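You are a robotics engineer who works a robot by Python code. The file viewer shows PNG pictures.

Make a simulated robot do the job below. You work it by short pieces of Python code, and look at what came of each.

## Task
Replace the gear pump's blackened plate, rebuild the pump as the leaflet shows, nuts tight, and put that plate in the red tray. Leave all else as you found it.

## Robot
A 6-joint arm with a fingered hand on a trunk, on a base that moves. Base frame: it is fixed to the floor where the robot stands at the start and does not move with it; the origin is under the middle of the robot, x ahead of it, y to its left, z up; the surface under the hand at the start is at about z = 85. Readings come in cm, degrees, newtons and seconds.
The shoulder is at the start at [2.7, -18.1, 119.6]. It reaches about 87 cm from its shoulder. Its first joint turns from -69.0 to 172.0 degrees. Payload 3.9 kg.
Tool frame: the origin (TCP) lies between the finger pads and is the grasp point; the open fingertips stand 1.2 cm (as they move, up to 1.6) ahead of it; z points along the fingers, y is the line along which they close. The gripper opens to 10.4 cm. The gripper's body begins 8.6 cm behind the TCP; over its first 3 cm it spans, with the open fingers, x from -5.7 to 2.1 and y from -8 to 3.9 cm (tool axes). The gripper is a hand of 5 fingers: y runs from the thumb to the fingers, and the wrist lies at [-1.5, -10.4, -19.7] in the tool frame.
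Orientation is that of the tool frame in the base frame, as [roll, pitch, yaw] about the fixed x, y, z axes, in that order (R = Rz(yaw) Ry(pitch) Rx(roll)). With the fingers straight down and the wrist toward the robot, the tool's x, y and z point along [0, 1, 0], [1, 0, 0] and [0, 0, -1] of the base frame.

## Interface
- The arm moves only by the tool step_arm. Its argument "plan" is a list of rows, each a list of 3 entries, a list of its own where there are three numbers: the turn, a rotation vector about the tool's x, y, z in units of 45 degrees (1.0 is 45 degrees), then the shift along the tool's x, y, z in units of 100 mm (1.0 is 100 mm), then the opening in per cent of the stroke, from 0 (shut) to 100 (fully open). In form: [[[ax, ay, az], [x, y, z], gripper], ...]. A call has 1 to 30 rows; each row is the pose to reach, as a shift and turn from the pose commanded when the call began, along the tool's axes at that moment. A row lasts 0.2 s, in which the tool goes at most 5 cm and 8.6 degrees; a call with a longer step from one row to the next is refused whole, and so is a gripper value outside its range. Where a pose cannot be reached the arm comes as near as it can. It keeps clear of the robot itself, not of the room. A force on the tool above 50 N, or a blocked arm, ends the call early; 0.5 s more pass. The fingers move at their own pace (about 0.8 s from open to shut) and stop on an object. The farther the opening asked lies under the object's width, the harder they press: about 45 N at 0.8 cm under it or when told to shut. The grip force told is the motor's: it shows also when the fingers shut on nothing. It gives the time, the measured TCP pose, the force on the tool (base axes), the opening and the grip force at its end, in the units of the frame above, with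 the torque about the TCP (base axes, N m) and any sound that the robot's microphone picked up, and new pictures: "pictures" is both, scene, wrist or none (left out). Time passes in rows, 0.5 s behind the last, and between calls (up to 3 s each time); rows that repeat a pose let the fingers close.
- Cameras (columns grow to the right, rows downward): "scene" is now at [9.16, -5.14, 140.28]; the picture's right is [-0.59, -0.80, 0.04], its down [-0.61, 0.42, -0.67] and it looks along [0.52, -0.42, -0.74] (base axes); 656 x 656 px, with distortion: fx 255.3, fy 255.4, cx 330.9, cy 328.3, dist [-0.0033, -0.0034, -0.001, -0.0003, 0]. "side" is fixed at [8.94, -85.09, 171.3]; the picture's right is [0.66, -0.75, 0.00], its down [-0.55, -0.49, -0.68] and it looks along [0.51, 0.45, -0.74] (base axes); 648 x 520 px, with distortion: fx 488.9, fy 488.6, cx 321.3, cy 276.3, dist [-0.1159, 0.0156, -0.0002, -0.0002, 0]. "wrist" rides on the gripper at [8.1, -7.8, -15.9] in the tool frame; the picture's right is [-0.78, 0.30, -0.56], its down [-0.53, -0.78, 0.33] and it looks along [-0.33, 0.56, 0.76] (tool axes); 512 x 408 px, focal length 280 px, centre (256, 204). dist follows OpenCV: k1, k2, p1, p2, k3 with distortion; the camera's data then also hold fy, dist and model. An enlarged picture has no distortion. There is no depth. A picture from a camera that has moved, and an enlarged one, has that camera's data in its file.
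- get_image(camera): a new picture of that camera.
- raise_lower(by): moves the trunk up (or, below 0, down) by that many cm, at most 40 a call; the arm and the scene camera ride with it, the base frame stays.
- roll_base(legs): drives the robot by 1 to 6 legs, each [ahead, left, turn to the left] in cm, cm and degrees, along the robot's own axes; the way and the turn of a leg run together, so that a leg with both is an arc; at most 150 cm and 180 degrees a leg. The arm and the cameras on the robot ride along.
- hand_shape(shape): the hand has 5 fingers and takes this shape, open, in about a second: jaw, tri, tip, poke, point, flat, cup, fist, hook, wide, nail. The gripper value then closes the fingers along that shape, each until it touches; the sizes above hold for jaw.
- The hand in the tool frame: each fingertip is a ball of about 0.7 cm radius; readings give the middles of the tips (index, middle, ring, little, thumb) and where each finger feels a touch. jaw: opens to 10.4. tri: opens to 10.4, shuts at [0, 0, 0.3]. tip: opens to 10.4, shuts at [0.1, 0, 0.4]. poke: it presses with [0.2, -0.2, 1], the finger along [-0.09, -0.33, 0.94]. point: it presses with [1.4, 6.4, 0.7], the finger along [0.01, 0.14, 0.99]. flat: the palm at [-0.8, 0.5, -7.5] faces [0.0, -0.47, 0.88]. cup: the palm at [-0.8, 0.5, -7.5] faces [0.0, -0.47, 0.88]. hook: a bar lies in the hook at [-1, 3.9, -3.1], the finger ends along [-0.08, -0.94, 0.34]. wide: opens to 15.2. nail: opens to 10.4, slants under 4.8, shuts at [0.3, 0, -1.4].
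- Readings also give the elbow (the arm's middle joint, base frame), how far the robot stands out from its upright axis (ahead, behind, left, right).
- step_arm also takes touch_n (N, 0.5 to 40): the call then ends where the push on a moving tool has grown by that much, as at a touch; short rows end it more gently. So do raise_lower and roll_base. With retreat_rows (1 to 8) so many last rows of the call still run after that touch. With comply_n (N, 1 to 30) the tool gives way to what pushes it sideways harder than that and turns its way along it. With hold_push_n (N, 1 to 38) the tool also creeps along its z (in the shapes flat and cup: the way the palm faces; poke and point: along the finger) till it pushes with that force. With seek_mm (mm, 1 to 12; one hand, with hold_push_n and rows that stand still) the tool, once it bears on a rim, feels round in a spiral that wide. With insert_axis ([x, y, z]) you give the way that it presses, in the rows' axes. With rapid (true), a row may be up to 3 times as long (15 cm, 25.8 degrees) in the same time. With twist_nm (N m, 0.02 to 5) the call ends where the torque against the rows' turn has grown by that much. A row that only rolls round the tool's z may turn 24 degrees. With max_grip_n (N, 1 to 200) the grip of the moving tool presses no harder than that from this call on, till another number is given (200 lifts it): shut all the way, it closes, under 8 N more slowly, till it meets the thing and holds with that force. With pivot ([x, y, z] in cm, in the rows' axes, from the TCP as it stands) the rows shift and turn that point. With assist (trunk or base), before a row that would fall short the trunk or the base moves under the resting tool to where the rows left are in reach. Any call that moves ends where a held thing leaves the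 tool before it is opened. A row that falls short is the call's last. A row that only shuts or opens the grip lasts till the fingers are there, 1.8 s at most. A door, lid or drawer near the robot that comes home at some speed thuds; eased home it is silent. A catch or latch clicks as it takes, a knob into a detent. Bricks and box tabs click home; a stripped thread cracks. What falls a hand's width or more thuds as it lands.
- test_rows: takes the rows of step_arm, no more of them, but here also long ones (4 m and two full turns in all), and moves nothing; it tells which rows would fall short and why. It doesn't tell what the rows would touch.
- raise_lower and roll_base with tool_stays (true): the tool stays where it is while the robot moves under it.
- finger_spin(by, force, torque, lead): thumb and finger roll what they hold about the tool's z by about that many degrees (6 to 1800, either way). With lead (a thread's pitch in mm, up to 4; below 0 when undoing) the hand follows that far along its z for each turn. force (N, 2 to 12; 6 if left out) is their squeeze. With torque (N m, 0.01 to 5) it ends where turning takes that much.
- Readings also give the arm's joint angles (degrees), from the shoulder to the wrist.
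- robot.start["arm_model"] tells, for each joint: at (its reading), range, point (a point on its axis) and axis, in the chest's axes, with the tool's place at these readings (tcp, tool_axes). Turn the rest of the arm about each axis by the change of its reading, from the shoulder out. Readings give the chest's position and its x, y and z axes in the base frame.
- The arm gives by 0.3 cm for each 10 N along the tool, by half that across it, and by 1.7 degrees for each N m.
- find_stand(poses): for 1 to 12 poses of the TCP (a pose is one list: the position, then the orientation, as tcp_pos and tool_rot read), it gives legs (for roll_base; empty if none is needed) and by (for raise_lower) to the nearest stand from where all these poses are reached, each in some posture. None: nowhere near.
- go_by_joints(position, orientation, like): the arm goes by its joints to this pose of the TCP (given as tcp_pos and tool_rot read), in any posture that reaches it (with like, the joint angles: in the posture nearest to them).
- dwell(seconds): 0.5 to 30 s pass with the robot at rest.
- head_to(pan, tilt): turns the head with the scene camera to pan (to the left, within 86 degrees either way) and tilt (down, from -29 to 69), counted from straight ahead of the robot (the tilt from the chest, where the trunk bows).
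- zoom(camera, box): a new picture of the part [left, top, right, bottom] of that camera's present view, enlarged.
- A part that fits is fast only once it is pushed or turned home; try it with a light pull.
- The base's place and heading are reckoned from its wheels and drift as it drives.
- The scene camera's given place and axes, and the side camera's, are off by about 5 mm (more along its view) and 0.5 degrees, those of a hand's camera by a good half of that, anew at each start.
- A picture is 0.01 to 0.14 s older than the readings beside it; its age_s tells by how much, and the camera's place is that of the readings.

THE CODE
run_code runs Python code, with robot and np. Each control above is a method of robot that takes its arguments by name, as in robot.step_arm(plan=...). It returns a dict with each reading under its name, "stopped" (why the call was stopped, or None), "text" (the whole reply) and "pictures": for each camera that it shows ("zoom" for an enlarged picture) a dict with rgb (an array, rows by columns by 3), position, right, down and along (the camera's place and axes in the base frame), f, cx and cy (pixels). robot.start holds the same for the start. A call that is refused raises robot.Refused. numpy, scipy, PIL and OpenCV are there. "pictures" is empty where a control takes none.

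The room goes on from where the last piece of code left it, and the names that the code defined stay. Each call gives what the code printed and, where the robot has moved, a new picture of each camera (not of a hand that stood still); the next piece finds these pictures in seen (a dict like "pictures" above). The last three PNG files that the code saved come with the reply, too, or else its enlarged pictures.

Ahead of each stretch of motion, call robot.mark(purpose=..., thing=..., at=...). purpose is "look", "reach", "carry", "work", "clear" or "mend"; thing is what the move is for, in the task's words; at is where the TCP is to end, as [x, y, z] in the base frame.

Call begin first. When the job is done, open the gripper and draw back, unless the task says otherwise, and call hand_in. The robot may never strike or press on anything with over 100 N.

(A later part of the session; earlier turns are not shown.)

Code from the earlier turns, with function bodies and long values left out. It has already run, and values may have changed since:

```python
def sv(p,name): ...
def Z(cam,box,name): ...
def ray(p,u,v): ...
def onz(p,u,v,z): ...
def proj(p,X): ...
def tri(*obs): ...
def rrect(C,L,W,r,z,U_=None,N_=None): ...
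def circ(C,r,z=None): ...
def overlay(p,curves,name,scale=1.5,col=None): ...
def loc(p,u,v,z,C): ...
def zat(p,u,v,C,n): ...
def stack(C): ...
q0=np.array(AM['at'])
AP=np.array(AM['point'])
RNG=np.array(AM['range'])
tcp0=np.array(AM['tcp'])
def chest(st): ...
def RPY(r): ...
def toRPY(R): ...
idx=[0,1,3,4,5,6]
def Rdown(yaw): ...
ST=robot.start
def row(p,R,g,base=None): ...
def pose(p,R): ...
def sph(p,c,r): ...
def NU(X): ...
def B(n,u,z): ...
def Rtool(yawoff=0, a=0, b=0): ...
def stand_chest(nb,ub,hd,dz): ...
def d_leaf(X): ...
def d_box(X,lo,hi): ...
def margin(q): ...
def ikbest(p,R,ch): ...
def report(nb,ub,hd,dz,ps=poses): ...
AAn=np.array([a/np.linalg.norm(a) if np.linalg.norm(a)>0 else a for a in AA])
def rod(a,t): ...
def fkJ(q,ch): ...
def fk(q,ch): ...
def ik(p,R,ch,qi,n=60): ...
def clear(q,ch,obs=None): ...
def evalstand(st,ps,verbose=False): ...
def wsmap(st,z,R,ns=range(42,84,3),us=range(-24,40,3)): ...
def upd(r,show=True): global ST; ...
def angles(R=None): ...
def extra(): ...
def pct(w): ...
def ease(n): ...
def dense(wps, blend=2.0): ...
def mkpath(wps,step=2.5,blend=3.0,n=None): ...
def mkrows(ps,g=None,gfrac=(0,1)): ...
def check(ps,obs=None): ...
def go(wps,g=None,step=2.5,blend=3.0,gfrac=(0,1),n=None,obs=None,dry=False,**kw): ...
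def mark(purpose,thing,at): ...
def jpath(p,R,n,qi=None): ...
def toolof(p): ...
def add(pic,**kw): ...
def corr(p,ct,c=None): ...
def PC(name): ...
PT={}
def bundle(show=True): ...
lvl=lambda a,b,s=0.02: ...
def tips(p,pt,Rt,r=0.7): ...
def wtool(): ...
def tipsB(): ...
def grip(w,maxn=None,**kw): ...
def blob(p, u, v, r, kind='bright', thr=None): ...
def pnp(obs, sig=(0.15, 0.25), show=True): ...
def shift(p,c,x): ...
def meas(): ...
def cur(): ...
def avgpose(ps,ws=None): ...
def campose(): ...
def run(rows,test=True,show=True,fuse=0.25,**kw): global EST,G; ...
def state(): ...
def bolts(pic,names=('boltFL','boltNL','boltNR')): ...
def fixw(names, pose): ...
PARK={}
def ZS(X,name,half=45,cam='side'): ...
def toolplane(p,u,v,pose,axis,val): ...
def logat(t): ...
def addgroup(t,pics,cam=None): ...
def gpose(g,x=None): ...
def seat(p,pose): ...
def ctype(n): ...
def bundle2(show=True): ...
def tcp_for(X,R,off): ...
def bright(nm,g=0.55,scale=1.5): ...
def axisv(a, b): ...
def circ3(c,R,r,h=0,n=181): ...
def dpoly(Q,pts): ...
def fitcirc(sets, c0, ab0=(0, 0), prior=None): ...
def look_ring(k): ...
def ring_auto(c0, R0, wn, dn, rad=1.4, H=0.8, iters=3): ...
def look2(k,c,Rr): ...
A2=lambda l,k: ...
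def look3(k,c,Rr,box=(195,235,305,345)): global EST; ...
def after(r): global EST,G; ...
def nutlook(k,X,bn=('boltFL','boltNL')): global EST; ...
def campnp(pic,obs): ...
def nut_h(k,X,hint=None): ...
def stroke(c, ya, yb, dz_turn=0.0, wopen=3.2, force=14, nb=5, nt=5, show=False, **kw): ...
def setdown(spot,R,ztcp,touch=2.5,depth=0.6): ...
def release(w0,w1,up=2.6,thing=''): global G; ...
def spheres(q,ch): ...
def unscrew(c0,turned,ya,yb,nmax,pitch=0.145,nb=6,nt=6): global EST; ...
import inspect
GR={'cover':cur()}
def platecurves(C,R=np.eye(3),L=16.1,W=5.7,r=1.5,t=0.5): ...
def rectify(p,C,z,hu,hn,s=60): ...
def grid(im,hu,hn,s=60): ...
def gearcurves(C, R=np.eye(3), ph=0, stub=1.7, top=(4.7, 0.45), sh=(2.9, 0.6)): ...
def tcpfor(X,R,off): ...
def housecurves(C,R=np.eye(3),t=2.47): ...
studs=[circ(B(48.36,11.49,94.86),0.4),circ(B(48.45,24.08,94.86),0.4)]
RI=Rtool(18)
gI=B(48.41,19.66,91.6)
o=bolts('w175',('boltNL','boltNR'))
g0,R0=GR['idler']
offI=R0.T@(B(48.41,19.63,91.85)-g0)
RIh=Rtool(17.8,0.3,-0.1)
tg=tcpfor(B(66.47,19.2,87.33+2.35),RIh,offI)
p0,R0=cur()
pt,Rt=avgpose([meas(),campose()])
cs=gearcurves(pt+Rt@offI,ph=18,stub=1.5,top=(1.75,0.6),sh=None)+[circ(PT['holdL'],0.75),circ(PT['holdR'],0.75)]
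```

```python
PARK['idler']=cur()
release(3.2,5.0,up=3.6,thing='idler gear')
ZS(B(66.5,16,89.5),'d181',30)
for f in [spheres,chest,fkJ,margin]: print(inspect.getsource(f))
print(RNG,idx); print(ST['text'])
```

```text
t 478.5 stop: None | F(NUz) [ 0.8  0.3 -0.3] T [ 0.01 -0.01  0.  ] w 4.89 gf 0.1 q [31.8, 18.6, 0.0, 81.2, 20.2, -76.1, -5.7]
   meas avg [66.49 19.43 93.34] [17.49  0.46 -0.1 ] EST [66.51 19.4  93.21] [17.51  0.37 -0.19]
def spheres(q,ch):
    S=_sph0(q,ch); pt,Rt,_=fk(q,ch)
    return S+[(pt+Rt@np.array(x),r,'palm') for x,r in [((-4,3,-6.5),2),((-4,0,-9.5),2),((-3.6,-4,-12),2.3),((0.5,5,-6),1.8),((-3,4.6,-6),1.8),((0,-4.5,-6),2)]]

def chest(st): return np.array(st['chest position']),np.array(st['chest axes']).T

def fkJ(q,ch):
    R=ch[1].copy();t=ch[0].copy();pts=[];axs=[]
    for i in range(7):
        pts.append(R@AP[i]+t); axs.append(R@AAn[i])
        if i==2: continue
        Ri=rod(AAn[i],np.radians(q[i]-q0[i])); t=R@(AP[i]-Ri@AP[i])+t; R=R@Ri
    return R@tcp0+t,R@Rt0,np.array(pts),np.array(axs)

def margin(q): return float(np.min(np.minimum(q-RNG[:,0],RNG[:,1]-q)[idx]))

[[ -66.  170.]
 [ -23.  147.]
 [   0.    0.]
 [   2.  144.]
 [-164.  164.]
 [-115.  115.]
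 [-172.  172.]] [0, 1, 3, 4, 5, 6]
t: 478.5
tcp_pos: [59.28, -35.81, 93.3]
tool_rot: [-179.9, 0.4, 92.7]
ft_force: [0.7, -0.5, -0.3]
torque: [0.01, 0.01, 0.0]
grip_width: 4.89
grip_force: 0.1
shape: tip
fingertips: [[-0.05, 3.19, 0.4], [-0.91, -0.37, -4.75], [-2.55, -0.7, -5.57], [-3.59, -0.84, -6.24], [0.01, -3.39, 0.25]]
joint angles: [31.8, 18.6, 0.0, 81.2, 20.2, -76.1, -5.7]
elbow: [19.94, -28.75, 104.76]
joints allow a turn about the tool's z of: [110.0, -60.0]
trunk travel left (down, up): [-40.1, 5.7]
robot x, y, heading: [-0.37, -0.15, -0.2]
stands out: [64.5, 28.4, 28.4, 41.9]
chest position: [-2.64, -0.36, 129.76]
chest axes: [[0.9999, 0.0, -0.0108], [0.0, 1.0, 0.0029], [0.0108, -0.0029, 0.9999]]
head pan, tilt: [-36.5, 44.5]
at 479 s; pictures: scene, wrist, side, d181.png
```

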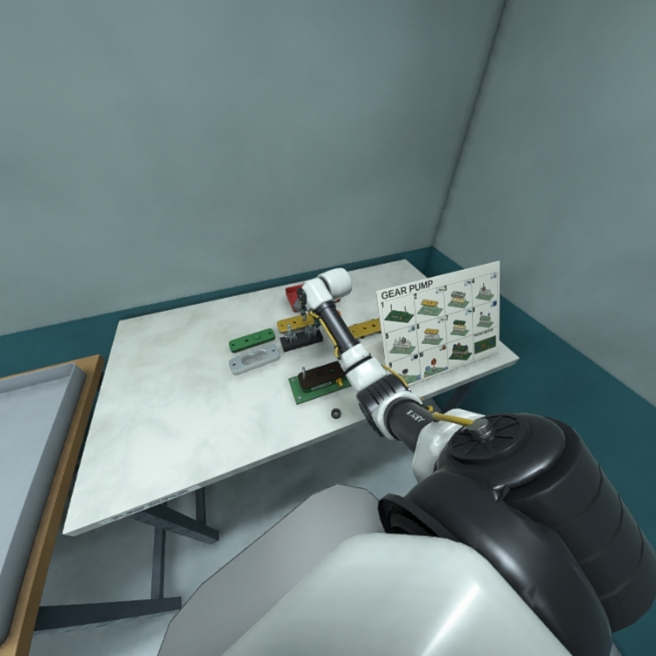

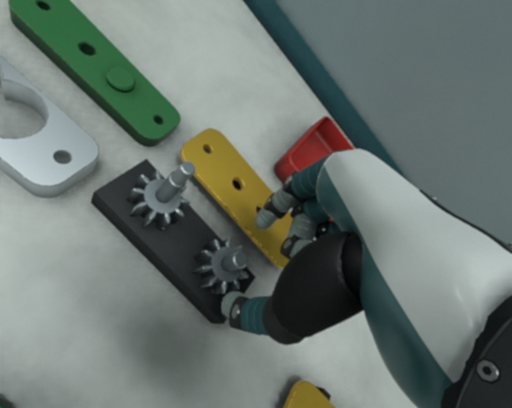

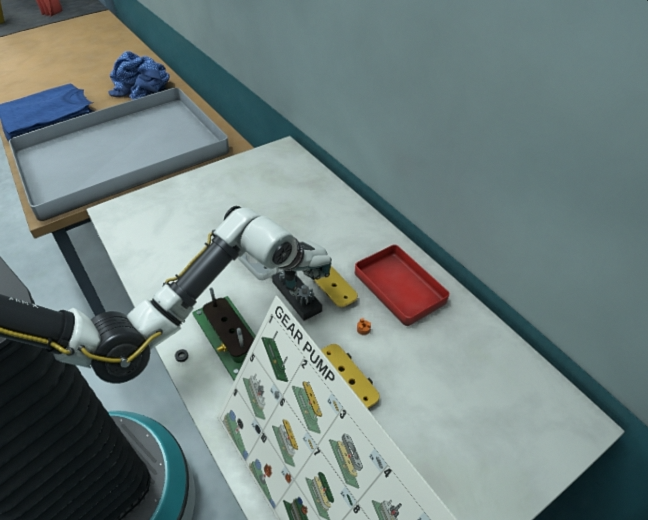

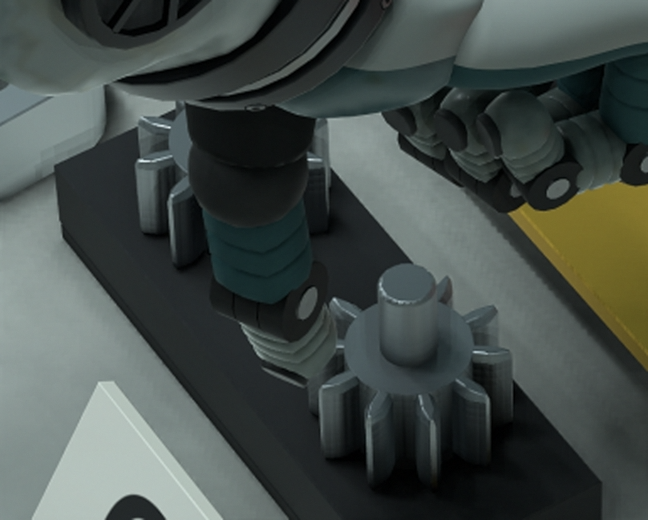

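```python
ZS(B(87,27,87),'d182',62); ZS(B(63.3,40,86.5),'d183',45)
tr=[rrect(B(87.4,27.35,0),19.3,12.2,1.2,88.5),rrect(B(87.4,27.35,0),19.3,12.2,1.2,85.05)]
overlay(PC('d182'),tr,'o1.png',1.5)
overlay(PC('d183'),platecurves(B(63.28,40.13,86.78)),'o2.png',1.5)
```

```text
at 479 s; pictures: d183.png, o1.png, o2.png
```

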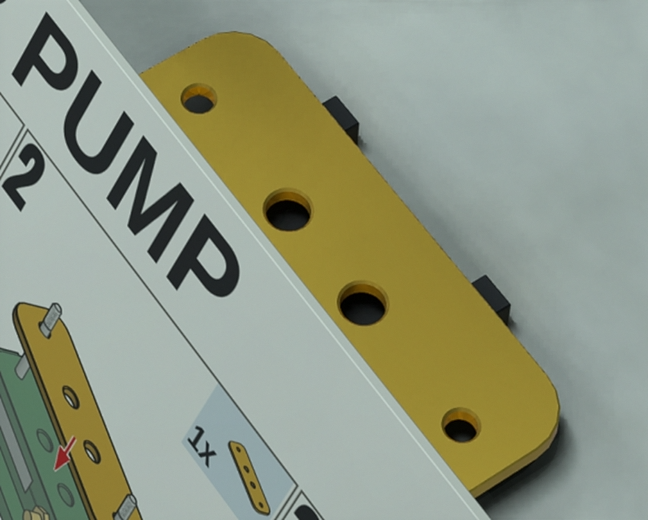

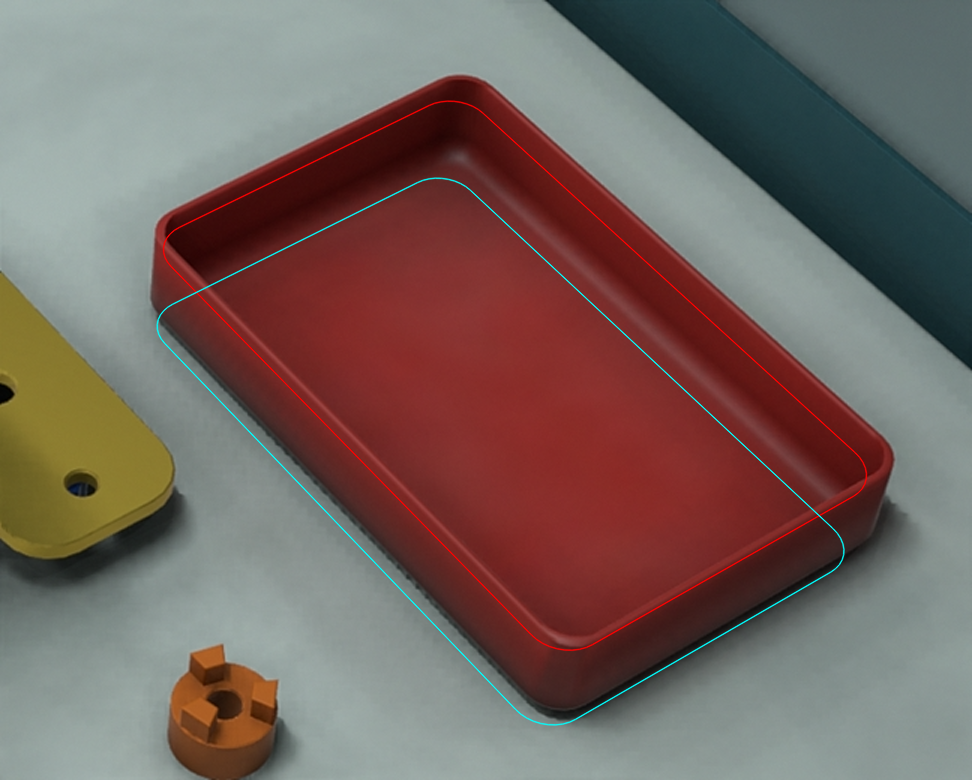

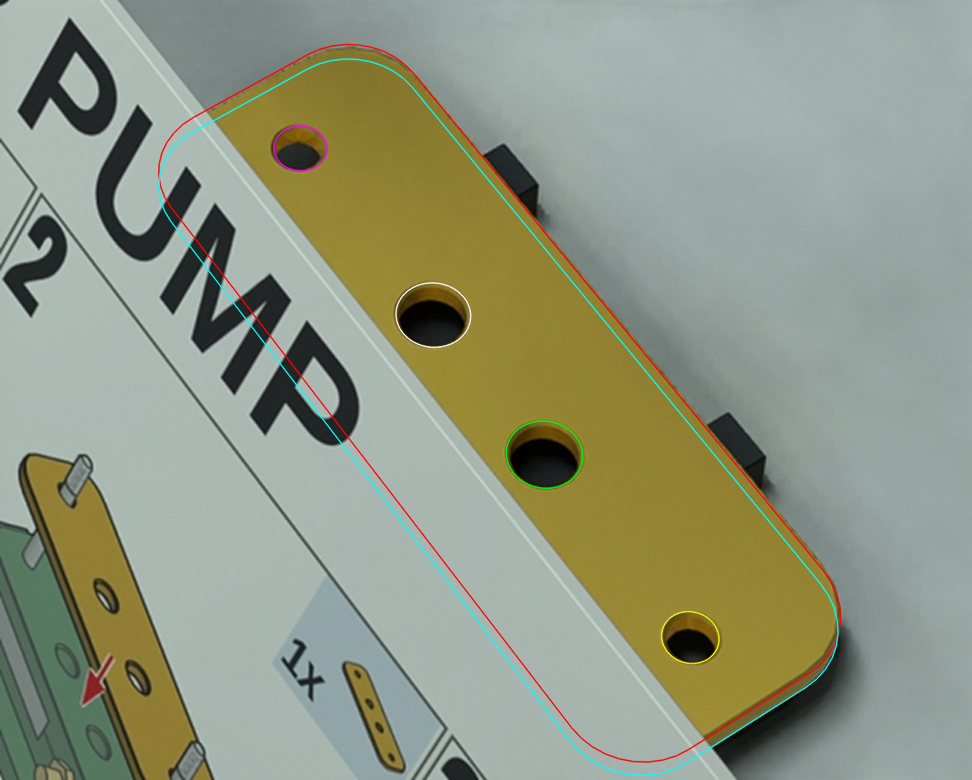

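```python
import itertools, time
OB2={'stud':[([47.9,11,85],[48.9,12,95]),([47.9,23.6,85],[48.9,24.6,95]),([45,10,85],[51.5,26,89.5])],
     'gear':[([64,10,85],[69,14.4,94.5]),([64,17,85],[69,21.4,91.6])],'table':[([33.3,-45,82],[101,80,85.2])],
     'tray':[([81.3,17.3,85],[81.8,37.1,88.5]),([93.8,17.3,85],[94.3,37.1,88.5]),([81.3,17.3,85],[94.3,17.8,88.5]),([81.3,36.6,85],[94.3,37.1,88.5])]}
def score(p,R,ch,seeds,ob=OB2,skip=()):
    best=(-99,None,None)
    for s in seeds:
        q,e=ik(p,R,ch,s,40)
        if e>0.05: continue
        c=clear(q,ch,ob); v=min([min(x[0]+(4 if k=='col' else 0) for k,x in c.items() if k not in skip),margin(q)/3])
        if v>best[0]: best=(v,q,c)
    return best
SE180=[[43,50,0,17,22,-108,167],[40,30,0,30,0,-100,160]]; SE0=[[45,15,0,40,5,-60,5]]
t0=time.time(); res=[]
pN=B(63.28,40.13,86.7)
for nb,ub,hd,dz in itertools.product((3,6,9),(-14,-8,-2,4),(0,15,30,45),(0,5,10,15)):
    ch=stand_chest(nb,ub,hd,dz)
    for a in (0,-8):
        v,q,c=score(pN,Rtool(180,a),ch,SE180[:1],skip=('tray',))
        if v>0:
            v2,q2,c2=score(B(87.6,27.2,86.4),Rtool(0),ch,SE0,skip=('tray',))
            res.append((round(v,1),round(v2,1),(nb,ub,hd,dz),a,np.round(q[idx]),c['leaf']))
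res.sort(key=lambda x:-min(x[0],x[1]+1))
for r_ in res[:25]: print(r_)
print(time.time()-t0,len(res))
```

```text
(3.3, 5.2, (9, -8, 30, 10), -8, array([  25.,   62.,   12.,   41., -102.,  162.]), (7.8, 'fore'))
(2.3, 5.2, (6, 4, 45, 15), 0, array([  8.,  62.,   9.,  70., -99., 164.]), (5.1, 'fore'))
(2.1, 5.2, (9, -2, 30, 15), 0, array([  20.,   58.,   19.,   52., -103.,  166.]), (3.9, 'fore'))
(1.3, 4.8, (9, -8, 30, 5), 0, array([  34.,   67.,    6.,   39., -106.,  152.]), (7.6, 'fore'))
(0.8, 5.2, (6, -2, 45, 10), -8, array([  7.,  66.,   5.,  64., -99., 162.]), (8.2, 'fore'))
(0.7, 5.2, (3, 4, 45, 10), 0, array([  -3.,   69.,   21.,   82., -104.,  170.]), (2.4, 'fore'))
(0.7, 5.2, (6, -2, 30, 10), -8, array([  42.,   57.,    4.,   27., -101.,  164.]), (7.2, 'fore'))
(0.6, 5.2, (3, -2, 45, 5), -8, array([ -15.,   74.,   22.,   88., -103.,  170.]), (5.0, 'fore'))
(0.5, 5.2, (6, -8, 30, 0), -8, array([  50.,   67.,    3.,   19., -108.,  156.]), (9.5, 'fore'))
(0.1, -99, (3, 4, 30, 10), -8, array([  45.,   53.,   11.,   26., -106.,  172.]), (4.4, 'fore'))
(2.2, -99, (6, -8, 45, 0), -8, array([ -18.,   76.,    9.,   87., -104.,  156.]), (9.3, 'fore'))
(0.9, -99, (6, 4, 30, 15), 0, array([  32.,   54.,   16.,   43., -105.,  169.]), (2.5, 'fore'))
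10.773567914962769 12
at 479 s; pictures: none, as the robot has not moved
```

```python
def tilt_tcp(X,R,off=(0.05,0,0.33)): return np.array(X)-R@np.array(off)
SEt=[[35,15,0,70,-40,-60,30]]
t0=time.time(); res=[]
Xn=B(63.28,40.13,86.45); Xp=B(48.4,17.8,89.15)
for nb,ub,hd,dz in itertools.product((0,3,6,9),(-16,-10,-4,2),(-15,0,15,30),(5,10,15)):
    ch=stand_chest(nb,ub,hd,dz)
    for a in (42,50):
        R=Rtool(0,a); v,q,c=score(tilt_tcp(Xn,R),R,ch,SEt,skip=('tray','table'))
        if v>1:
            v2,q2,c2=score(B(87.6,27.2,86.4),Rtool(0),ch,SE0,skip=('tray',))
            v3,q3,c3=score(tilt_tcp(Xp,R),R,ch,[[10,5,0,120,-50,-70,30]],skip=('tray','stud'))
            res.append((round(v,1),round(v2,1),round(v3,1),(nb,ub,hd,dz),a,np.round(q[idx]),{k:x for k,x in c.items() if x[0]<4},None if q3 is None else np.round(q3[idx])))
print(time.time()-t0,len(res))
res.sort(key=lambda x:-min(x[0],x[1],x[2]))
for r_ in res[:12]: print(r_)
res.sort(key=lambda x:-min(x[0],x[1]))
print()
for r_ in res[:12]: print(r_)
res.sort(key=lambda x:-min(x[0],x[2]))
print()
for r_ in res[:12]: print(r_)
```

```text
5.000941753387451 1
(1.1, -99, 4.1, (0, -16, 15, 10), 50, array([-11.,  56.,  61.,  -8., -41.,  37.]), {'leaf': (1.2, 'fore'), 'stud': (1.1, 'fore'), 'table': (2.5, 'cam')}, array([-27.,  40., 114., -25., -85.,  37.]))

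(1.1, -99, 4.1, (0, -16, 15, 10), 50, array([-11.,  56.,  61.,  -8., -41.,  37.]), {'leaf': (1.2, 'fore'), 'stud': (1.1, 'fore'), 'table': (2.5, 'cam')}, array([-27.,  40., 114., -25., -85.,  37.]))

(1.1, -99, 4.1, (0, -16, 15, 10), 50, array([-11.,  56.,  61.,  -8., -41.,  37.]), {'leaf': (1.2, 'fore'), 'stud': (1.1, 'fore'), 'table': (2.5, 'cam')}, array([-27.,  40., 114., -25., -85.,  37.]))
at 479 s; pictures: none, as the robot has not moved
```

```python
t0=time.time(); res=[]
for nb,ub,hd,dz in itertools.product((1,5,9),(-28,-20,-12,-4),(-30,-15,0,15,30),(5,10,15)):
    ch=stand_chest(nb,ub,hd,dz)
    for a in (30,36,42):
        R=Rtool(0,a); v,q,c=score(tilt_tcp(Xn,R),R,ch,SEt,skip=('tray','table'))
        if v>0:
            v2,q2,c2=score(B(87.6,27.2,86.4),Rtool(0),ch,SE0,skip=('tray',))
            res.append((round(v,1),round(v2,1),(nb,ub,hd,dz),a,np.round(q[idx]),{k:x for k,x in c.items() if x[0]<4}))
print(time.time()-t0,len(res))
res.sort(key=lambda x:-x[0])
for r_ in res[:16]: print(r_)
print()
res.sort(key=lambda x:-min(x[0],x[1]))
for r_ in res[:6]: print(r_)
```

```text
8.931396484375 65
(2.1, -99, (5, -28, 30, 15), 42, array([-16.,  56.,  14.,  54.,   0.,  -7.]), {'leaf': (3.1, 'fore'), 'stud': (2.1, 'fore'), 'table': (3.9, 'palm')})
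(1.3, -99, (5, -20, 0, 5), 36, array([  4.,  56.,  72.,  16., -45.,   8.]), {'leaf': (1.5, 'fore'), 'stud': (1.3, 'fore')})
(1.2, -99, (9, -20, 0, 15), 36, array([  1.,  47.,  62.,   5., -33.,  13.]), {'leaf': (1.4, 'fore'), 'stud': (1.2, 'fore')})
(1.1, -99, (1, -28, 15, 5), 42, array([-17.,  69.,  46.,  26., -21.,  21.]), {'leaf': (1.1, 'fore'), 'stud': (2.0, 'fore'), 'table': (3.9, 'palm')})
(1.0, -99, (1, -20, 15, 15), 42, array([ -2.,  52.,  42.,  -3., -23.,  29.]), {'leaf': (1.0, 'fore'), 'stud': (1.6, 'fore'), 'table': (3.9, 'palm')})
(1.0, -99, (5, -12, 0, 5), 36, array([  3.,  51.,  85.,   7., -57.,  14.]), {'leaf': (1.0, 'fore'), 'stud': (1.5, 'fore')})
(1.0, -99, (9, -28, 0, 5), 36, array([ -7.,  66.,  65.,  28., -32.,   9.]), {'leaf': (1.0, 'fore'), 'stud': (2.4, 'fore')})
(1.0, -99, (9, -28, 0, 10), 36, array([  4.,  56.,  55.,  24., -29.,  -2.]), {'leaf': (1.7, 'wrist'), 'stud': (1.0, 'fore')})
(0.9, -99, (9, -12, 0, 15), 36, array([ -2.,  42.,  76.,  -4., -44.,  20.]), {'leaf': (0.9, 'fore'), 'stud': (1.4, 'fore')})
(0.8, -99, (1, -28, 15, 5), 36, array([-16.,  71.,  45.,  45., -21.,   7.]), {'leaf': (0.8, 'fore'), 'stud': (3.6, 'cam')})
(0.7, -99, (5, -12, 0, 10), 36, array([  5.,  44.,  76.,   1., -50.,  12.]), {'leaf': (1.7, 'wrist'), 'stud': (0.7, 'fore')})
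(0.7, -99, (5, -4, 0, 5), 36, array([  7.,  39.,  92.,  -3., -67.,  11.]), {'leaf': (0.9, 'fore'), 'stud': (0.7, 'fore')})
(0.7, -99, (9, -12, 0, 5), 42, array([-10.,  55.,  93.,  -0., -58.,  24.]), {'leaf': (0.7, 'fore'), 'stud': (1.4, 'fore'), 'table': (3.9, 'palm')})
(0.7, -99, (9, -4, 0, 15), 36, array([ -1.,  33.,  84., -13., -53.,  19.]), {'leaf': (1.4, 'fore'), 'stud': (0.7, 'fore')})
(0.6, -99, (9, -4, 0, 10), 36, array([ -3.,  39.,  93.,  -7., -61.,  18.]), {'leaf': (0.6, 'fore'), 'stud': (1.2, 'fore')})
(0.5, -99, (9, -28, -30, 5), 36, array([ 62.,  19.,  21.,   3., -31., -41.]), {'leaf': (1.7, 'wrist'), 'stud': (0.5, 'fore')})

(2.1, -99, (5, -28, 30, 15), 42, array([-16.,  56.,  14.,  54.,   0.,  -7.]), {'leaf': (3.1, 'fore'), 'stud': (2.1, 'fore'), 'table': (3.9, 'palm')})
(1.3, -99, (5, -20, 0, 5), 36, array([  4.,  56.,  72.,  16., -45.,   8.]), {'leaf': (1.5, 'fore'), 'stud': (1.3, 'fore')})
(1.2, -99, (9, -20, 0, 15), 36, array([  1.,  47.,  62.,   5., -33.,  13.]), {'leaf': (1.4, 'fore'), 'stud': (1.2, 'fore')})
(1.1, -99, (1, -28, 15, 5), 42, array([-17.,  69.,  46.,  26., -21.,  21.]), {'leaf': (1.1, 'fore'), 'stud': (2.0, 'fore'), 'table': (3.9, 'palm')})
(1.0, -99, (1, -20, 15, 15), 42, array([ -2.,  52.,  42.,  -3., -23.,  29.]), {'leaf': (1.0, 'fore'), 'stud': (1.6, 'fore'), 'table': (3.9, 'palm')})
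(1.0, -99, (5, -12, 0, 5), 36, array([  3.,  51.,  85.,   7., -57.,  14.]), {'leaf': (1.0, 'fore'), 'stud': (1.5, 'fore')})
at 479 s; pictures: none, as the robot has not moved
```

```python
t0=time.time(); res=[]
for nb,ub,hd,dz in itertools.product((7,9,11),(-14,-11,-8,-5,-2),(22,30,38,46),(8,11,14)):
    ch=stand_chest(nb,ub,hd,dz)
    for a in (0,-5):
        v,q,c=score(pN,Rtool(180,a),ch,[[25,62,0,15,41,-102,162]],skip=('tray',))
        if v>1.5:
            v2,q2,c2=score(B(87.6,27.2,86.4),Rtool(0),ch,SE0,skip=('tray',))
            res.append((round(v,1),round(v2,1),(nb,ub,hd,dz),a,np.round(q[idx]),c['leaf'],c['stud']))
res.sort(key=lambda x:-min(x[0],x[1]+1))
for r_ in res[:25]: print(r_)
print(time.time()-t0,len(res))
```

```text
(4.3, 5.2, (11, -8, 38, 11), 0, array([-12.,  68.,  19.,  85., -99., 159.]), (6.4, 'fore'), (11.8, 'palm'))
(4.0, 5.2, (11, -8, 30, 11), 0, array([  17.,   64.,   14.,   54., -103.,  157.]), (6.3, 'fore'), (11.8, 'palm'))
(3.9, 5.2, (9, -2, 46, 14), 0, array([-13.,  64.,  14.,  89., -96., 160.]), (6.6, 'fore'), (11.8, 'palm'))
(3.7, 5.2, (11, -5, 22, 14), 0, array([  34.,   54.,   14.,   36., -103.,  161.]), (5.2, 'fore'), (11.8, 'palm'))
(3.6, 5.2, (7, -5, 46, 8), -5, array([-19.,  70.,  14.,  91., -99., 161.]), (7.3, 'fore'), (11.3, 'palm'))
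(3.6, 5.2, (7, -2, 38, 11), 0, array([  12.,   65.,   13.,   64., -103.,  161.]), (5.1, 'fore'), (11.8, 'palm'))
(3.6, 5.2, (9, -5, 30, 11), 0, array([  25.,   62.,   13.,   48., -104.,  159.]), (5.6, 'fore'), (11.8, 'palm'))
(3.6, 5.2, (9, -5, 38, 11), 0, array([   4.,   66.,   13.,   70., -101.,  158.]), (6.2, 'fore'), (11.8, 'palm'))
(3.6, 5.2, (11, -11, 38, 8), -5, array([ -8.,  69.,  13.,  77., -99., 156.]), (8.7, 'fore'), (11.3, 'palm'))
(2.5, 5.2, (7, -2, 30, 11), 0, array([  26.,   60.,   18.,   48., -107.,  165.]), (3.6, 'fore'), (11.8, 'palm'))
(2.4, 5.2, (11, -11, 22, 8), -5, array([  30.,   60.,   20.,   37., -108.,  160.]), (6.9, 'fore'), (11.3, 'palm'))
(2.3, 5.2, (11, -11, 30, 8), -5, array([  22.,   66.,    9.,   46., -102.,  155.]), (8.7, 'fore'), (11.3, 'palm'))
(2.3, 5.2, (11, -8, 46, 11), -5, array([-45.,  69.,  30., 114., -89., 165.]), (8.6, 'fore'), (11.3, 'palm'))
(2.1, 5.2, (7, -5, 30, 8), -5, array([  36.,   62.,    8.,   34., -104.,  160.]), (7.0, 'fore'), (11.3, 'palm'))
(1.9, 5.2, (9, -8, 22, 8), -5, array([  35.,   58.,   20.,   32., -109.,  163.]), (6.1, 'fore'), (11.3, 'palm'))
(1.9, 5.2, (11, -5, 38, 14), 0, array([  7.,  63.,   8.,  67., -97., 156.]), (7.5, 'fore'), (11.8, 'palm'))
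(1.8, 5.2, (9, -2, 30, 14), 0, array([  32.,   57.,    7.,   42., -100.,  160.]), (5.9, 'fore'), (11.8, 'palm'))
(1.6, 5.2, (9, -2, 38, 14), 0, array([ 15.,  62.,   7.,  60., -99., 158.]), (6.6, 'fore'), (11.8, 'palm'))
(1.7, -99, (7, -5, 38, 8), -5, array([  17.,   67.,    7.,   54., -102.,  159.]), (7.6, 'fore'), (11.3, 'palm'))
(1.6, -99, (9, -8, 30, 8), -5, array([  31.,   64.,    7.,   38., -102.,  157.]), (8.1, 'fore'), (11.3, 'palm'))
(2.0, -99, (9, -8, 38, 8), -5, array([   7.,   68.,    8.,   63., -101.,  157.]), (8.4, 'fore'), (11.3, 'palm'))
7.123459100723267 21
at 479 s; pictures: none, as the robot has not moved
```

```python
t0=time.time(); res=[]
for nb,ub,hd in itertools.product((7,8,9,10),(-9,-7,-5,-3,-1),(25,31,37,43)):
    ch=stand_chest(nb,ub,hd,10)
    vs=[]; 
    for d in ([0,0,0],[0.8,0.5,0],[-0.8,-0.5,0],[0,0,3.5]):
        v,q,c=score(pN+B(*d),Rtool(-172,-2),ch,[[20,62,0,15,50,-102,152]],skip=('tray',)); vs.append(v)
        if d==[0,0,0]: q0_,c0_=q,c
        if v<0: break
    if min(vs)>0: res.append((round(min(vs),1),np.round(vs,1),(nb,ub,hd),np.round(q0_[idx]),c0_['leaf']))
res.sort(key=lambda x:-x[0])
for r_ in res[:15]: print(r_)
print(time.time()-t0)
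Z('scene',[60,400,330,656],'s184'); Z('scene',[330,330,600,600],'s185')
```

```text
1.4512035846710205
at 479 s; pictures: s184.png, s185.png
```

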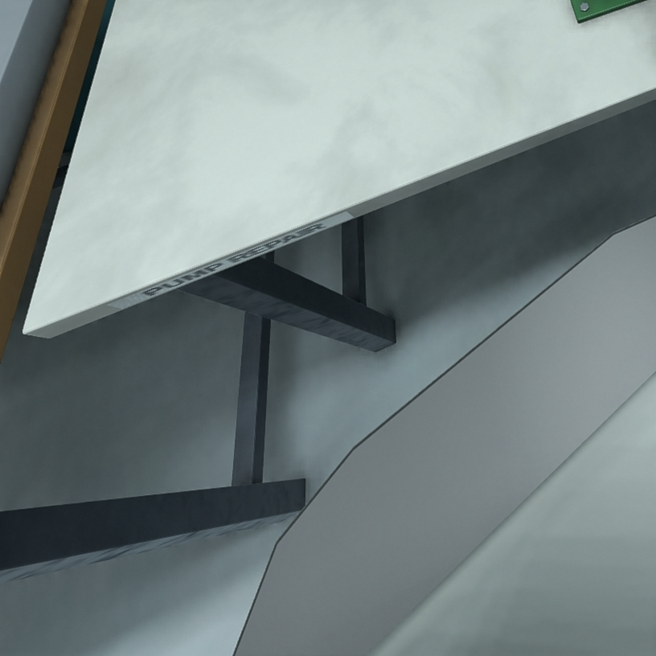

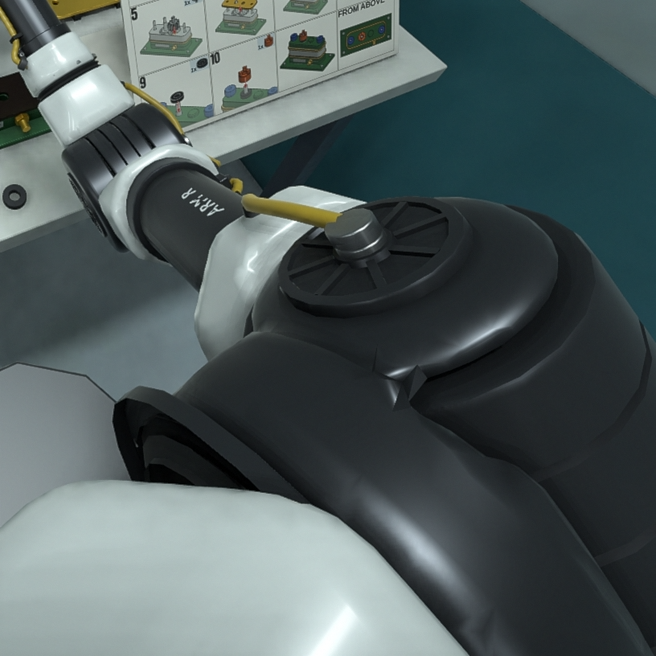

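```python
print('leg foot',NU(onz(PC('s184'),390,345,0)),NU(onz(PC('s184'),303,508,0)))
ch=stand_chest(9,-5,33,10)
for yaw in (-180,-172):
  for d in ([0,0,0],[1,0.6,0],[-1,-0.6,0],[-2,-1.2,0],[0,0,1.5],[0,0,3.5],[0,-3,3.5],[0,-8,3.5],[0,0,-2]):
    q,e=ik(pN+B(*d),Rtool(yaw,-2),ch,[20,62,0,15,50,-102,152],80); c=clear(q,ch,OB2)
    print(yaw,d,np.round(q[idx]),round(e,2),c['leaf'],c['col'])
```

```text
leg foot [ 38.44 -40.07   0.  ] [ 21.52 -55.2    0.  ]
-180 [0, 0, 0] [  32.   63.    2.   41. -100.  155.] 0.32 (8.1, 'fore') (18.2, 'upper')
-180 [1, 0.6, 0] [   8.   66.   23.   65. -105.  166.] 0.08 (4.2, 'fore') (17.9, 'upper')
-180 [-1, -0.6, 0] [-35.  79.  51. 108. -92. 172.] 2.69 (4.1, 'fore') (20.5, 'upper')
-180 [-2, -1.2, 0] [-50.  86.  56. 122. -83. 172.] 2.42 (6.6, 'fore') (21.6, 'upper')
-180 [0, 0, 1.5] [ 170.  107.    2. -111. -116.  171.] 35.15 (-1.5, 'palm') (19.7, 'upper')
-180 [0, 0, 3.5] [ 170.  105.    2. -110. -116.  170.] 34.42 (-1.6, 'palm') (20.1, 'upper')
-180 [0, -3, 3.5] [-53.  92.  57. 128. -84. 172.] 4.62 (10.3, 'fore') (22.3, 'upper')
-180 [0, -8, 3.5] [-40.  87.  73. 113. -83. 172.] 9.16 (9.3, 'fore') (21.8, 'upper')
-180 [0, 0, -2] [  18.   62.   13.   54. -102.  161.] 0.0 (6.2, 'fore') (17.4, 'upper')
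-172 [0, 0, 0] [-31.  78.  51.  99. -93. 172.] 0.84 (3.6, 'fore') (20.2, 'upper')
-172 [1, 0.6, 0] [ 32.  62.   2.  36. -97. 149.] 0.0 (8.5, 'fore') (18.1, 'upper')
-172 [-1, -0.6, 0] [-46.  84.  57. 114. -84. 172.] 1.12 (6.0, 'fore') (21.4, 'upper')
-172 [-2, -1.2, 0] [-66.  97.  58. 138. -73. 169.] 2.67 (10.8, 'fore') (22.3, 'upper')
-172 [0, 0, 1.5] [-44.  84.  54. 112. -87. 172.] 0.5 (6.6, 'fore') (21.4, 'upper')
-172 [0, 0, 3.5] [ 164.  106.    2. -108. -116.  166.] 35.47 (-1.5, 'palm') (20.1, 'upper')
-172 [0, -3, 3.5] [-42.  86.  65. 111. -85. 172.] 5.13 (7.7, 'fore') (21.6, 'upper')
-172 [0, -8, 3.5] [-66. 109.  68. 143. -68. 170.] 10.7 (16.8, 'palm') (22.8, 'upper')
-172 [0, 0, -2] [ 35.  61.   2.  34. -93. 149.] 3.78 (10.1, 'fore') (17.9, 'upper')
at 479 s; pictures: none, as the robot has not moved
```

```python
rng=np.random.default_rng(0)
def allik(p,R,ch,n=40):
    sols=[]
    for k in range(n):
        s=RNG[:,0]+(RNG[:,1]-RNG[:,0])*rng.random(7); s[0]=rng.uniform(-60,110); s[1]=rng.uniform(-20,110)
        q,e=ik(p,R,ch,s,45)
        if e<0.02 and not any(np.abs(q-x).max()<4 for x in sols): sols.append(q)
    return sols
def cond(q,ch):
    a,b,pts,axs=fkJ(q,ch); J=np.vstack([np.cross(axs[idx],a-pts[idx]).T,20*axs[idx].T]); return np.linalg.svd(J)[1][-1]
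t0=time.time()
for st in [(0,0,0,10),(9,-4,0,5),(9,-4,0,15),(9,-5,20,10),(9,-5,33,10),(9,4,33,15),(9,-12,33,0),(9,-5,50,10),(9,-15,50,5)]:
    ch=stand_chest(*st); print(st)
    for q in allik(pN,Rtool(180,0),ch,50):
        c=clear(q,ch,OB2); print('    ',np.round(q[idx]),'m',round(margin(q)),'sv',round(cond(q,ch),1),{k:x for k,x in c.items() if x[0]<6 and k not in('table','tray')})
print(time.time()-t0)
print(np.round(AP,1),np.round(AAn,2),q0,np.round(tcp0,1))
```

```text
(0, 0, 0, 10)
(9, -4, 0, 5)
(9, -4, 0, 15)
(9, -5, 20, 10)
(9, -5, 33, 10)
     [  27.   64.    5.   47. -102.  155.] m 3 sv 1.4 {}
(9, 4, 33, 15)
     [  -6.   66.   26. -103.  100.  -16.] m 15 sv 2.5 {'leaf': (1.6, 'fore')}
     [ -16.   68.   56.   90.  -98. -169.] m 3 sv 2.7 {'leaf': (2.1, 'fore')}
(9, -12, 33, 0)
(9, -5, 50, 10)
(9, -15, 50, 5)
12.31283950805664
[[  3.7 -11.    0.1]
 [  3.7 -18.    0.1]
 [ 12.9 -14.1  -0.1]
 [ 34.2  -5.1   2.4]
 [ 40.5  -2.5   9.9]
 [ 49.4  -5.3  29.3]
 [ 53.   -5.3  25.2]] [[-0.   -1.    0.  ]
 [-0.02 -0.   -1.  ]
 [ 0.    0.    0.  ]
 [ 0.39 -0.92 -0.01]
 [ 0.39  0.16  0.91]
 [ 0.13 -0.98  0.11]
 [ 0.66 -0.   -0.76]] [  88.52  -23.      0.     66.38  -16.96 -115.41    9.96] [61.2 -3.9 10.4]
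at 479 s; pictures: none, as the robot has not moved
```

```python
def robust(p,R,ch,seed,pert=([0.8,0.5,0],[-0.8,-0.5,0],[0,0,3]),ob=OB2,skip=('tray','table')):
    q,e=ik(p,R,ch,seed,50)
    if e>0.03: return None
    def sc(q):
        c=clear(q,ch,ob); return min(x[0]+(4 if k=='col' else 0) for k,x in c.items() if k not in skip),margin(q),cond(q,ch)
    s=[sc(q)]; dq=0
    if s[0][0]<0.5: return None
    for d in pert:
        q2,e=ik(p+B(*d),R,ch,q,50)
        if e>0.03: return None
        s.append(sc(q2)); dq=max(dq,np.abs(q2-q).max())
    return np.round(np.min(s,0),1),round(dq),np.round(q[idx])
t0=time.time(); res=[]
for nb,ub,hd,dz in itertools.product((6,10),(-14,-8,-2,4),(0,15,30,45),(5,10,15)):
    ch=stand_chest(nb,ub,hd,dz)
    for yaw in (-160,-172):
        for seed in ([20,55,0,25,30,-100,140],[0,62,0,25,-110,100,-25]):
            o=robust(pN,Rtool(yaw,0),ch,seed)
            if o: res.append((o,(nb,ub,hd,dz),yaw))
res.sort(key=lambda x:-min(x[0][0][0],x[0][0][1]/3))
for r_ in res[:20]: print(r_)
print(time.time()-t0,len(res))
```

```text
((array([ 3.4, 14.9,  1.6]), 21, array([-31.,  68.,  25., -86.,  89., -33.])), (6, 4, 45, 15), -160)
((array([ 1.9, 19.4,  2.4]), 13, array([  -9.,   67.,   31., -112.,   95.,  -33.])), (10, -2, 30, 15), -160)
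((array([ 1.8, 16.2,  3. ]), 11, array([ -11.,   67.,   44., -108.,   98.,  -21.])), (10, 4, 30, 15), -160)
((array([ 1.4, 14.1,  1.1]), 22, array([ -16.,   74.,   24., -103.,   95.,  -42.])), (10, -8, 30, 10), -160)
((array([ 1.3, 14.1,  3. ]), 11, array([  -7.,   66.,   36., -107.,  100.,  -16.])), (10, 4, 30, 15), -172)
((array([ 1. , 14. ,  0.3]), 28, array([-20.,  74.,  33., -93.,  99., -24.])), (10, -2, 30, 10), -172)
((array([6.6, 0.1, 1.6]), 20, array([-47.,  71.,  45., 114., -82., 169.])), (10, -2, 45, 15), -172)
14.310378313064575 7
at 479 s; pictures: none, as the robot has not moved
```

```python
t0=time.time(); res=[]
for nb,ub,hd,dz in itertools.product((0,4,8),(-16,-10,-4,2),(-15,0,15,30),(5,10,15)):
    ch=stand_chest(nb,ub,hd,dz)
    for yaw,a in ((-10,33),(-20,26),(-20,32),(-30,22)):
        R=Rtool(yaw,a); o=robust(tilt_tcp(Xn,R),R,ch,[10,40,0,70,-10,-55,35],pert=([0.3,0.3,0],[0,0,3]))
        if o: res.append((o,(nb,ub,hd,dz),yaw,a))
res.sort(key=lambda x:-min(x[0][0][0],x[0][0][1]/3))
for yw in (-10,-20,-30):
    for r_ in [x for x in res if x[2]==yw][:8]: print(r_)
print(time.time()-t0,len(res))
```

```text
((array([ 0.8, 58.8,  6.3]), 5, array([  2.,  49.,  76.,   5., -53.,  23.])), (8, -16, 0, 10), -10, 33)
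((array([ 0.6, 50.2,  7.1]), 5, array([  2.,  43.,  83.,  -1., -61.,  24.])), (8, -10, 0, 10), -10, 33)
((array([ 0.6, 35.7,  6.4]), 4, array([  4.,  40.,  96.,  -4., -75.,  21.])), (8, -4, 0, 5), -10, 33)
((array([ 0.4, 55. ,  3.9]), 7, array([ -3.,  57.,  84.,  12., -58.,  26.])), (8, -16, 0, 5), -10, 33)
((array([ 0.4, 44.6,  5. ]), 5, array([ -0.,  50.,  91.,   5., -67.,  25.])), (8, -10, 0, 5), -10, 33)
((array([ 0.1, 43.8,  4.8]), 9, array([  2.,  52.,  48.,   8., -36.,  29.])), (0, -16, 15, 15), -10, 33)
((array([-0.6, 57.1,  6. ]), 7, array([ -2.,  50.,  61.,   3., -46.,  36.])), (0, -10, 15, 15), -10, 33)
((array([ 1.6, 53.7,  6.2]), 5, array([  5.,  49.,  73.,   9., -58.,  29.])), (8, -16, 0, 10), -20, 26)
((array([ 1.5, 48.1,  6.2]), 4, array([ 17.,  48.,  70.,  10., -63.,  20.])), (4, -16, 0, 5), -20, 26)
((array([ 1.5, 40.3,  6.9]), 4, array([ 16.,  43.,  78.,   4., -71.,  24.])), (4, -10, 0, 5), -20, 26)
((array([ 1.4, 53.1,  4. ]), 7, array([ -1.,  58.,  57.,  13., -51.,  37.])), (0, -16, 15, 10), -20, 32)
((array([ 1.3, 59.2,  7.4]), 7, array([ 10.,  43.,  63.,   3., -50.,  27.])), (8, -16, 0, 15), -20, 26)
((array([ 1.3, 45.4,  6.9]), 5, array([  5.,  44.,  82.,   3., -66.,  31.])), (8, -10, 0, 10), -20, 26)
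((array([ 1.2, 52.3,  8.3]), 6, array([  8.,  38.,  72.,  -3., -58.,  31.])), (8, -10, 0, 15), -20, 26)
((array([ 1.1, 51.9,  6.1]), 8, array([  5.,  47.,  56.,   0., -53.,  39.])), (0, -10, 15, 15), -20, 32)
((array([ 2.5, 48.5,  6.3]), 5, array([  9.,  48.,  70.,   8., -63.,  35.])), (8, -16, 0, 10), -30, 22)
((array([ 1.9, 55.4,  7.1]), 7, array([ 13.,  42.,  60.,   3., -55.,  34.])), (8, -16, 0, 15), -30, 22)
((array([ 1.9, 47.7,  8.2]), 6, array([ 11.,  37.,  69.,  -3., -62.,  38.])), (8, -10, 0, 15), -30, 22)
((array([ 1.7, 43.7,  6.2]), 4, array([ 22.,  46.,  66.,   7., -67.,  27.])), (4, -16, 0, 5), -30, 22)
((array([ 1.7, 50.9,  6.3]), 6, array([ 23.,  42.,  56.,   3., -59.,  28.])), (4, -16, 0, 10), -30, 22)
((array([ 1.7, 41.1,  8.9]), 6, array([ 11.,  31.,  75., -10., -69.,  40.])), (8, -4, 0, 15), -30, 22)
((array([ 1.6, 33.2,  3.2]), 11, array([ 14.,  51.,  39.,  13., -44.,  37.])), (0, -16, 15, 15), -30, 22)
((array([ 1.6, 28.9,  3.9]), 8, array([ 48.,  22.,  34., -17., -50.,  18.])), (4, -16, -15, 10), -30, 22)
9.447483777999878 95
at 479 s; pictures: none, as the robot has not moved
```

```python
Z('side',[70,190,330,400],'d186'); Z('scene',[270,250,470,450],'s186')
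q=np.array(ST['joint angles']); ch=chest(ST); S=spheres(q,ch)
for nm,f in (('d186','o1.png'),('s186','o2.png')):
    p=PC(nm); cs=[sph(p,s[0],s[1]) for s in S if s[2] in('fore','wrist','elbow','cam')]+[np.array([B(37.4,33.6,85.2),B(52.4,33.6,111.5),B(52.4,60,111.5)])]
    overlay(p,cs,f,1.5,col=(255,0,0))
print([(s[2],np.round(NU(s[0]),1),s[1]) for s in S if s[2] in('fore','wrist')])
```

```text
[('fore', array([ 29.7,  22.5, 104.9]), 4.0), ('fore', array([ 32.7,  22.1, 105.2]), 4.0), ('fore', array([ 35.8,  21.7, 105.6]), 4.0), ('fore', array([ 38.8,  21.4, 105.9]), 4.0), ('fore', array([ 41.8,  21. , 106.2]), 3.2), ('fore', array([ 44.9,  20.6, 106.6]), 3.2), ('fore', array([ 47.9,  20.3, 106.9]), 3.2), ('fore', array([ 50.9,  19.9, 107.3]), 3.2), ('fore', array([ 54. ,  19.6, 107.6]), 4.0), ('fore', array([ 57. ,  19.2, 108. ]), 4.0), ('wrist', array([ 56.7,  23.8, 113.4]), 4.4), ('wrist', array([ 59.8,  22.8, 109. ]), 3.9)]
at 479 s; pictures: s186.png, o1.png, o2.png
```

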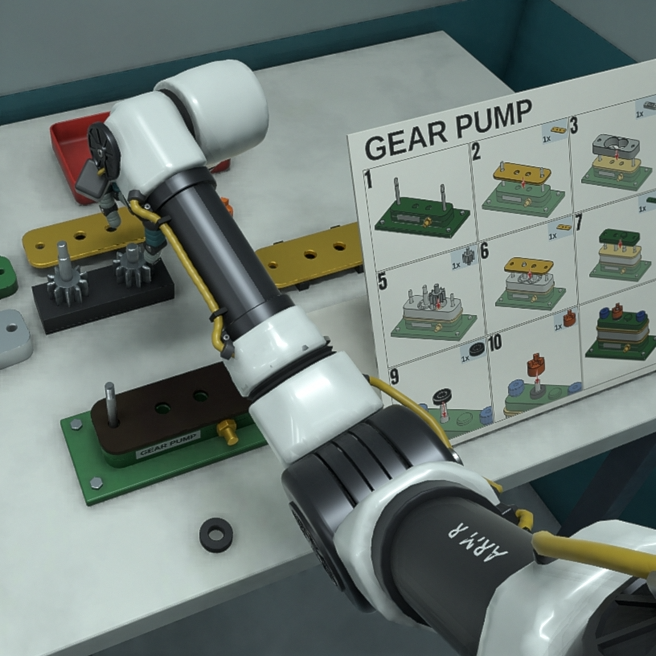

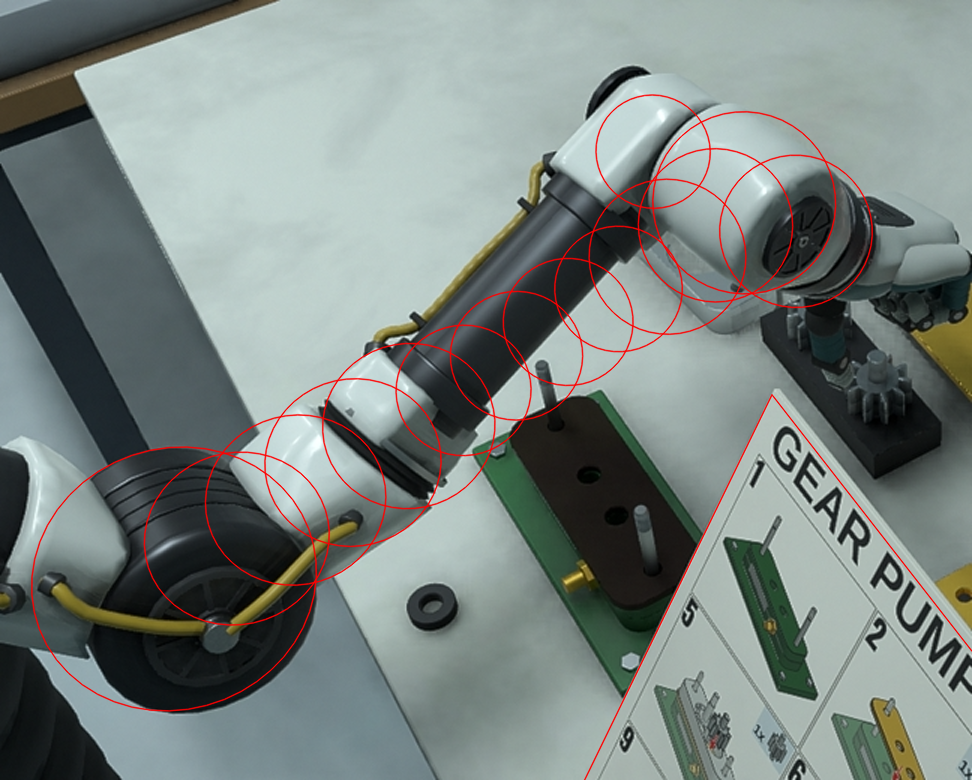

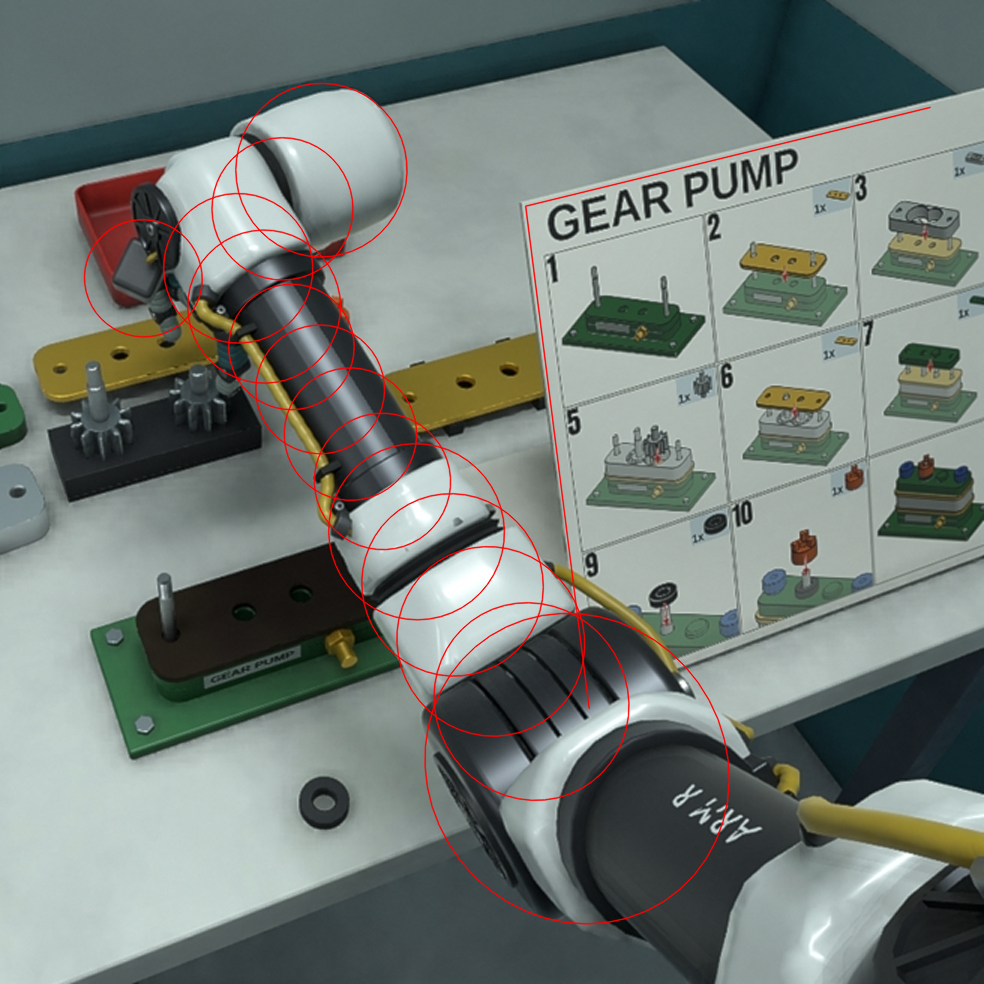

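```python
def spheres(q,ch):
    pt,Rt,pts,axs=fkJ(q,ch); a5=axs[4]; fa=pts[4]+a5*20.7; S=[]
    for t in np.linspace(0.4,1,5): S.append((pts[1]+t*(pts[3]-pts[1]),4.0,'upper'))
    S.append((pts[3],6.0,'elbow'))
    for s,r in ((-4,4.2),(-1.5,4.2),(1.5,3.8),(4,3.0),(6.5,2.7),(9,2.7),(11.5,2.7),(14,2.8),(16.5,3.2),(19,3.8),(21,4.0)): S.append((pts[4]+a5*s,r,'fore'))
    S.append((pts[5],4.4,'wrist')); S.append((pts[6],3.9,'wrist')); S.append((pts[5]*0.7+fa*0.3,4.2,'wrist'))
    S.append((pt+Rt@[-1.5,-5.5,-13],3.6,'hand')); S.append((pt+Rt@[8.1,-7.8,-15.9],3.0,'cam'))
    return S+[(pt+Rt@np.array(x),r,'palm') for x,r in [((-4,3,-6.5),2),((-4,0,-9.5),2),((-3.6,-4,-12),2.3),((0.5,5,-6),1.8),((-3,4.6,-6),1.8),((0,-4.5,-6),2)]]
S=spheres(q,ch)
for nm,f in (('d186','o1.png'),('s186','o2.png')):
    p=PC(nm); cs=[sph(p,s[0],s[1]) for s in S if s[2] in('fore','wrist','elbow','hand')]
    overlay(p,cs,f,1.5,col=(255,0,0))
print(NU(tri((PC('d186'),516,259),(PC('s186'),347,134))[0]))
```

```text
[ 52.64  33.47 111.63]
at 479 s; pictures: o1.png, o2.png
```

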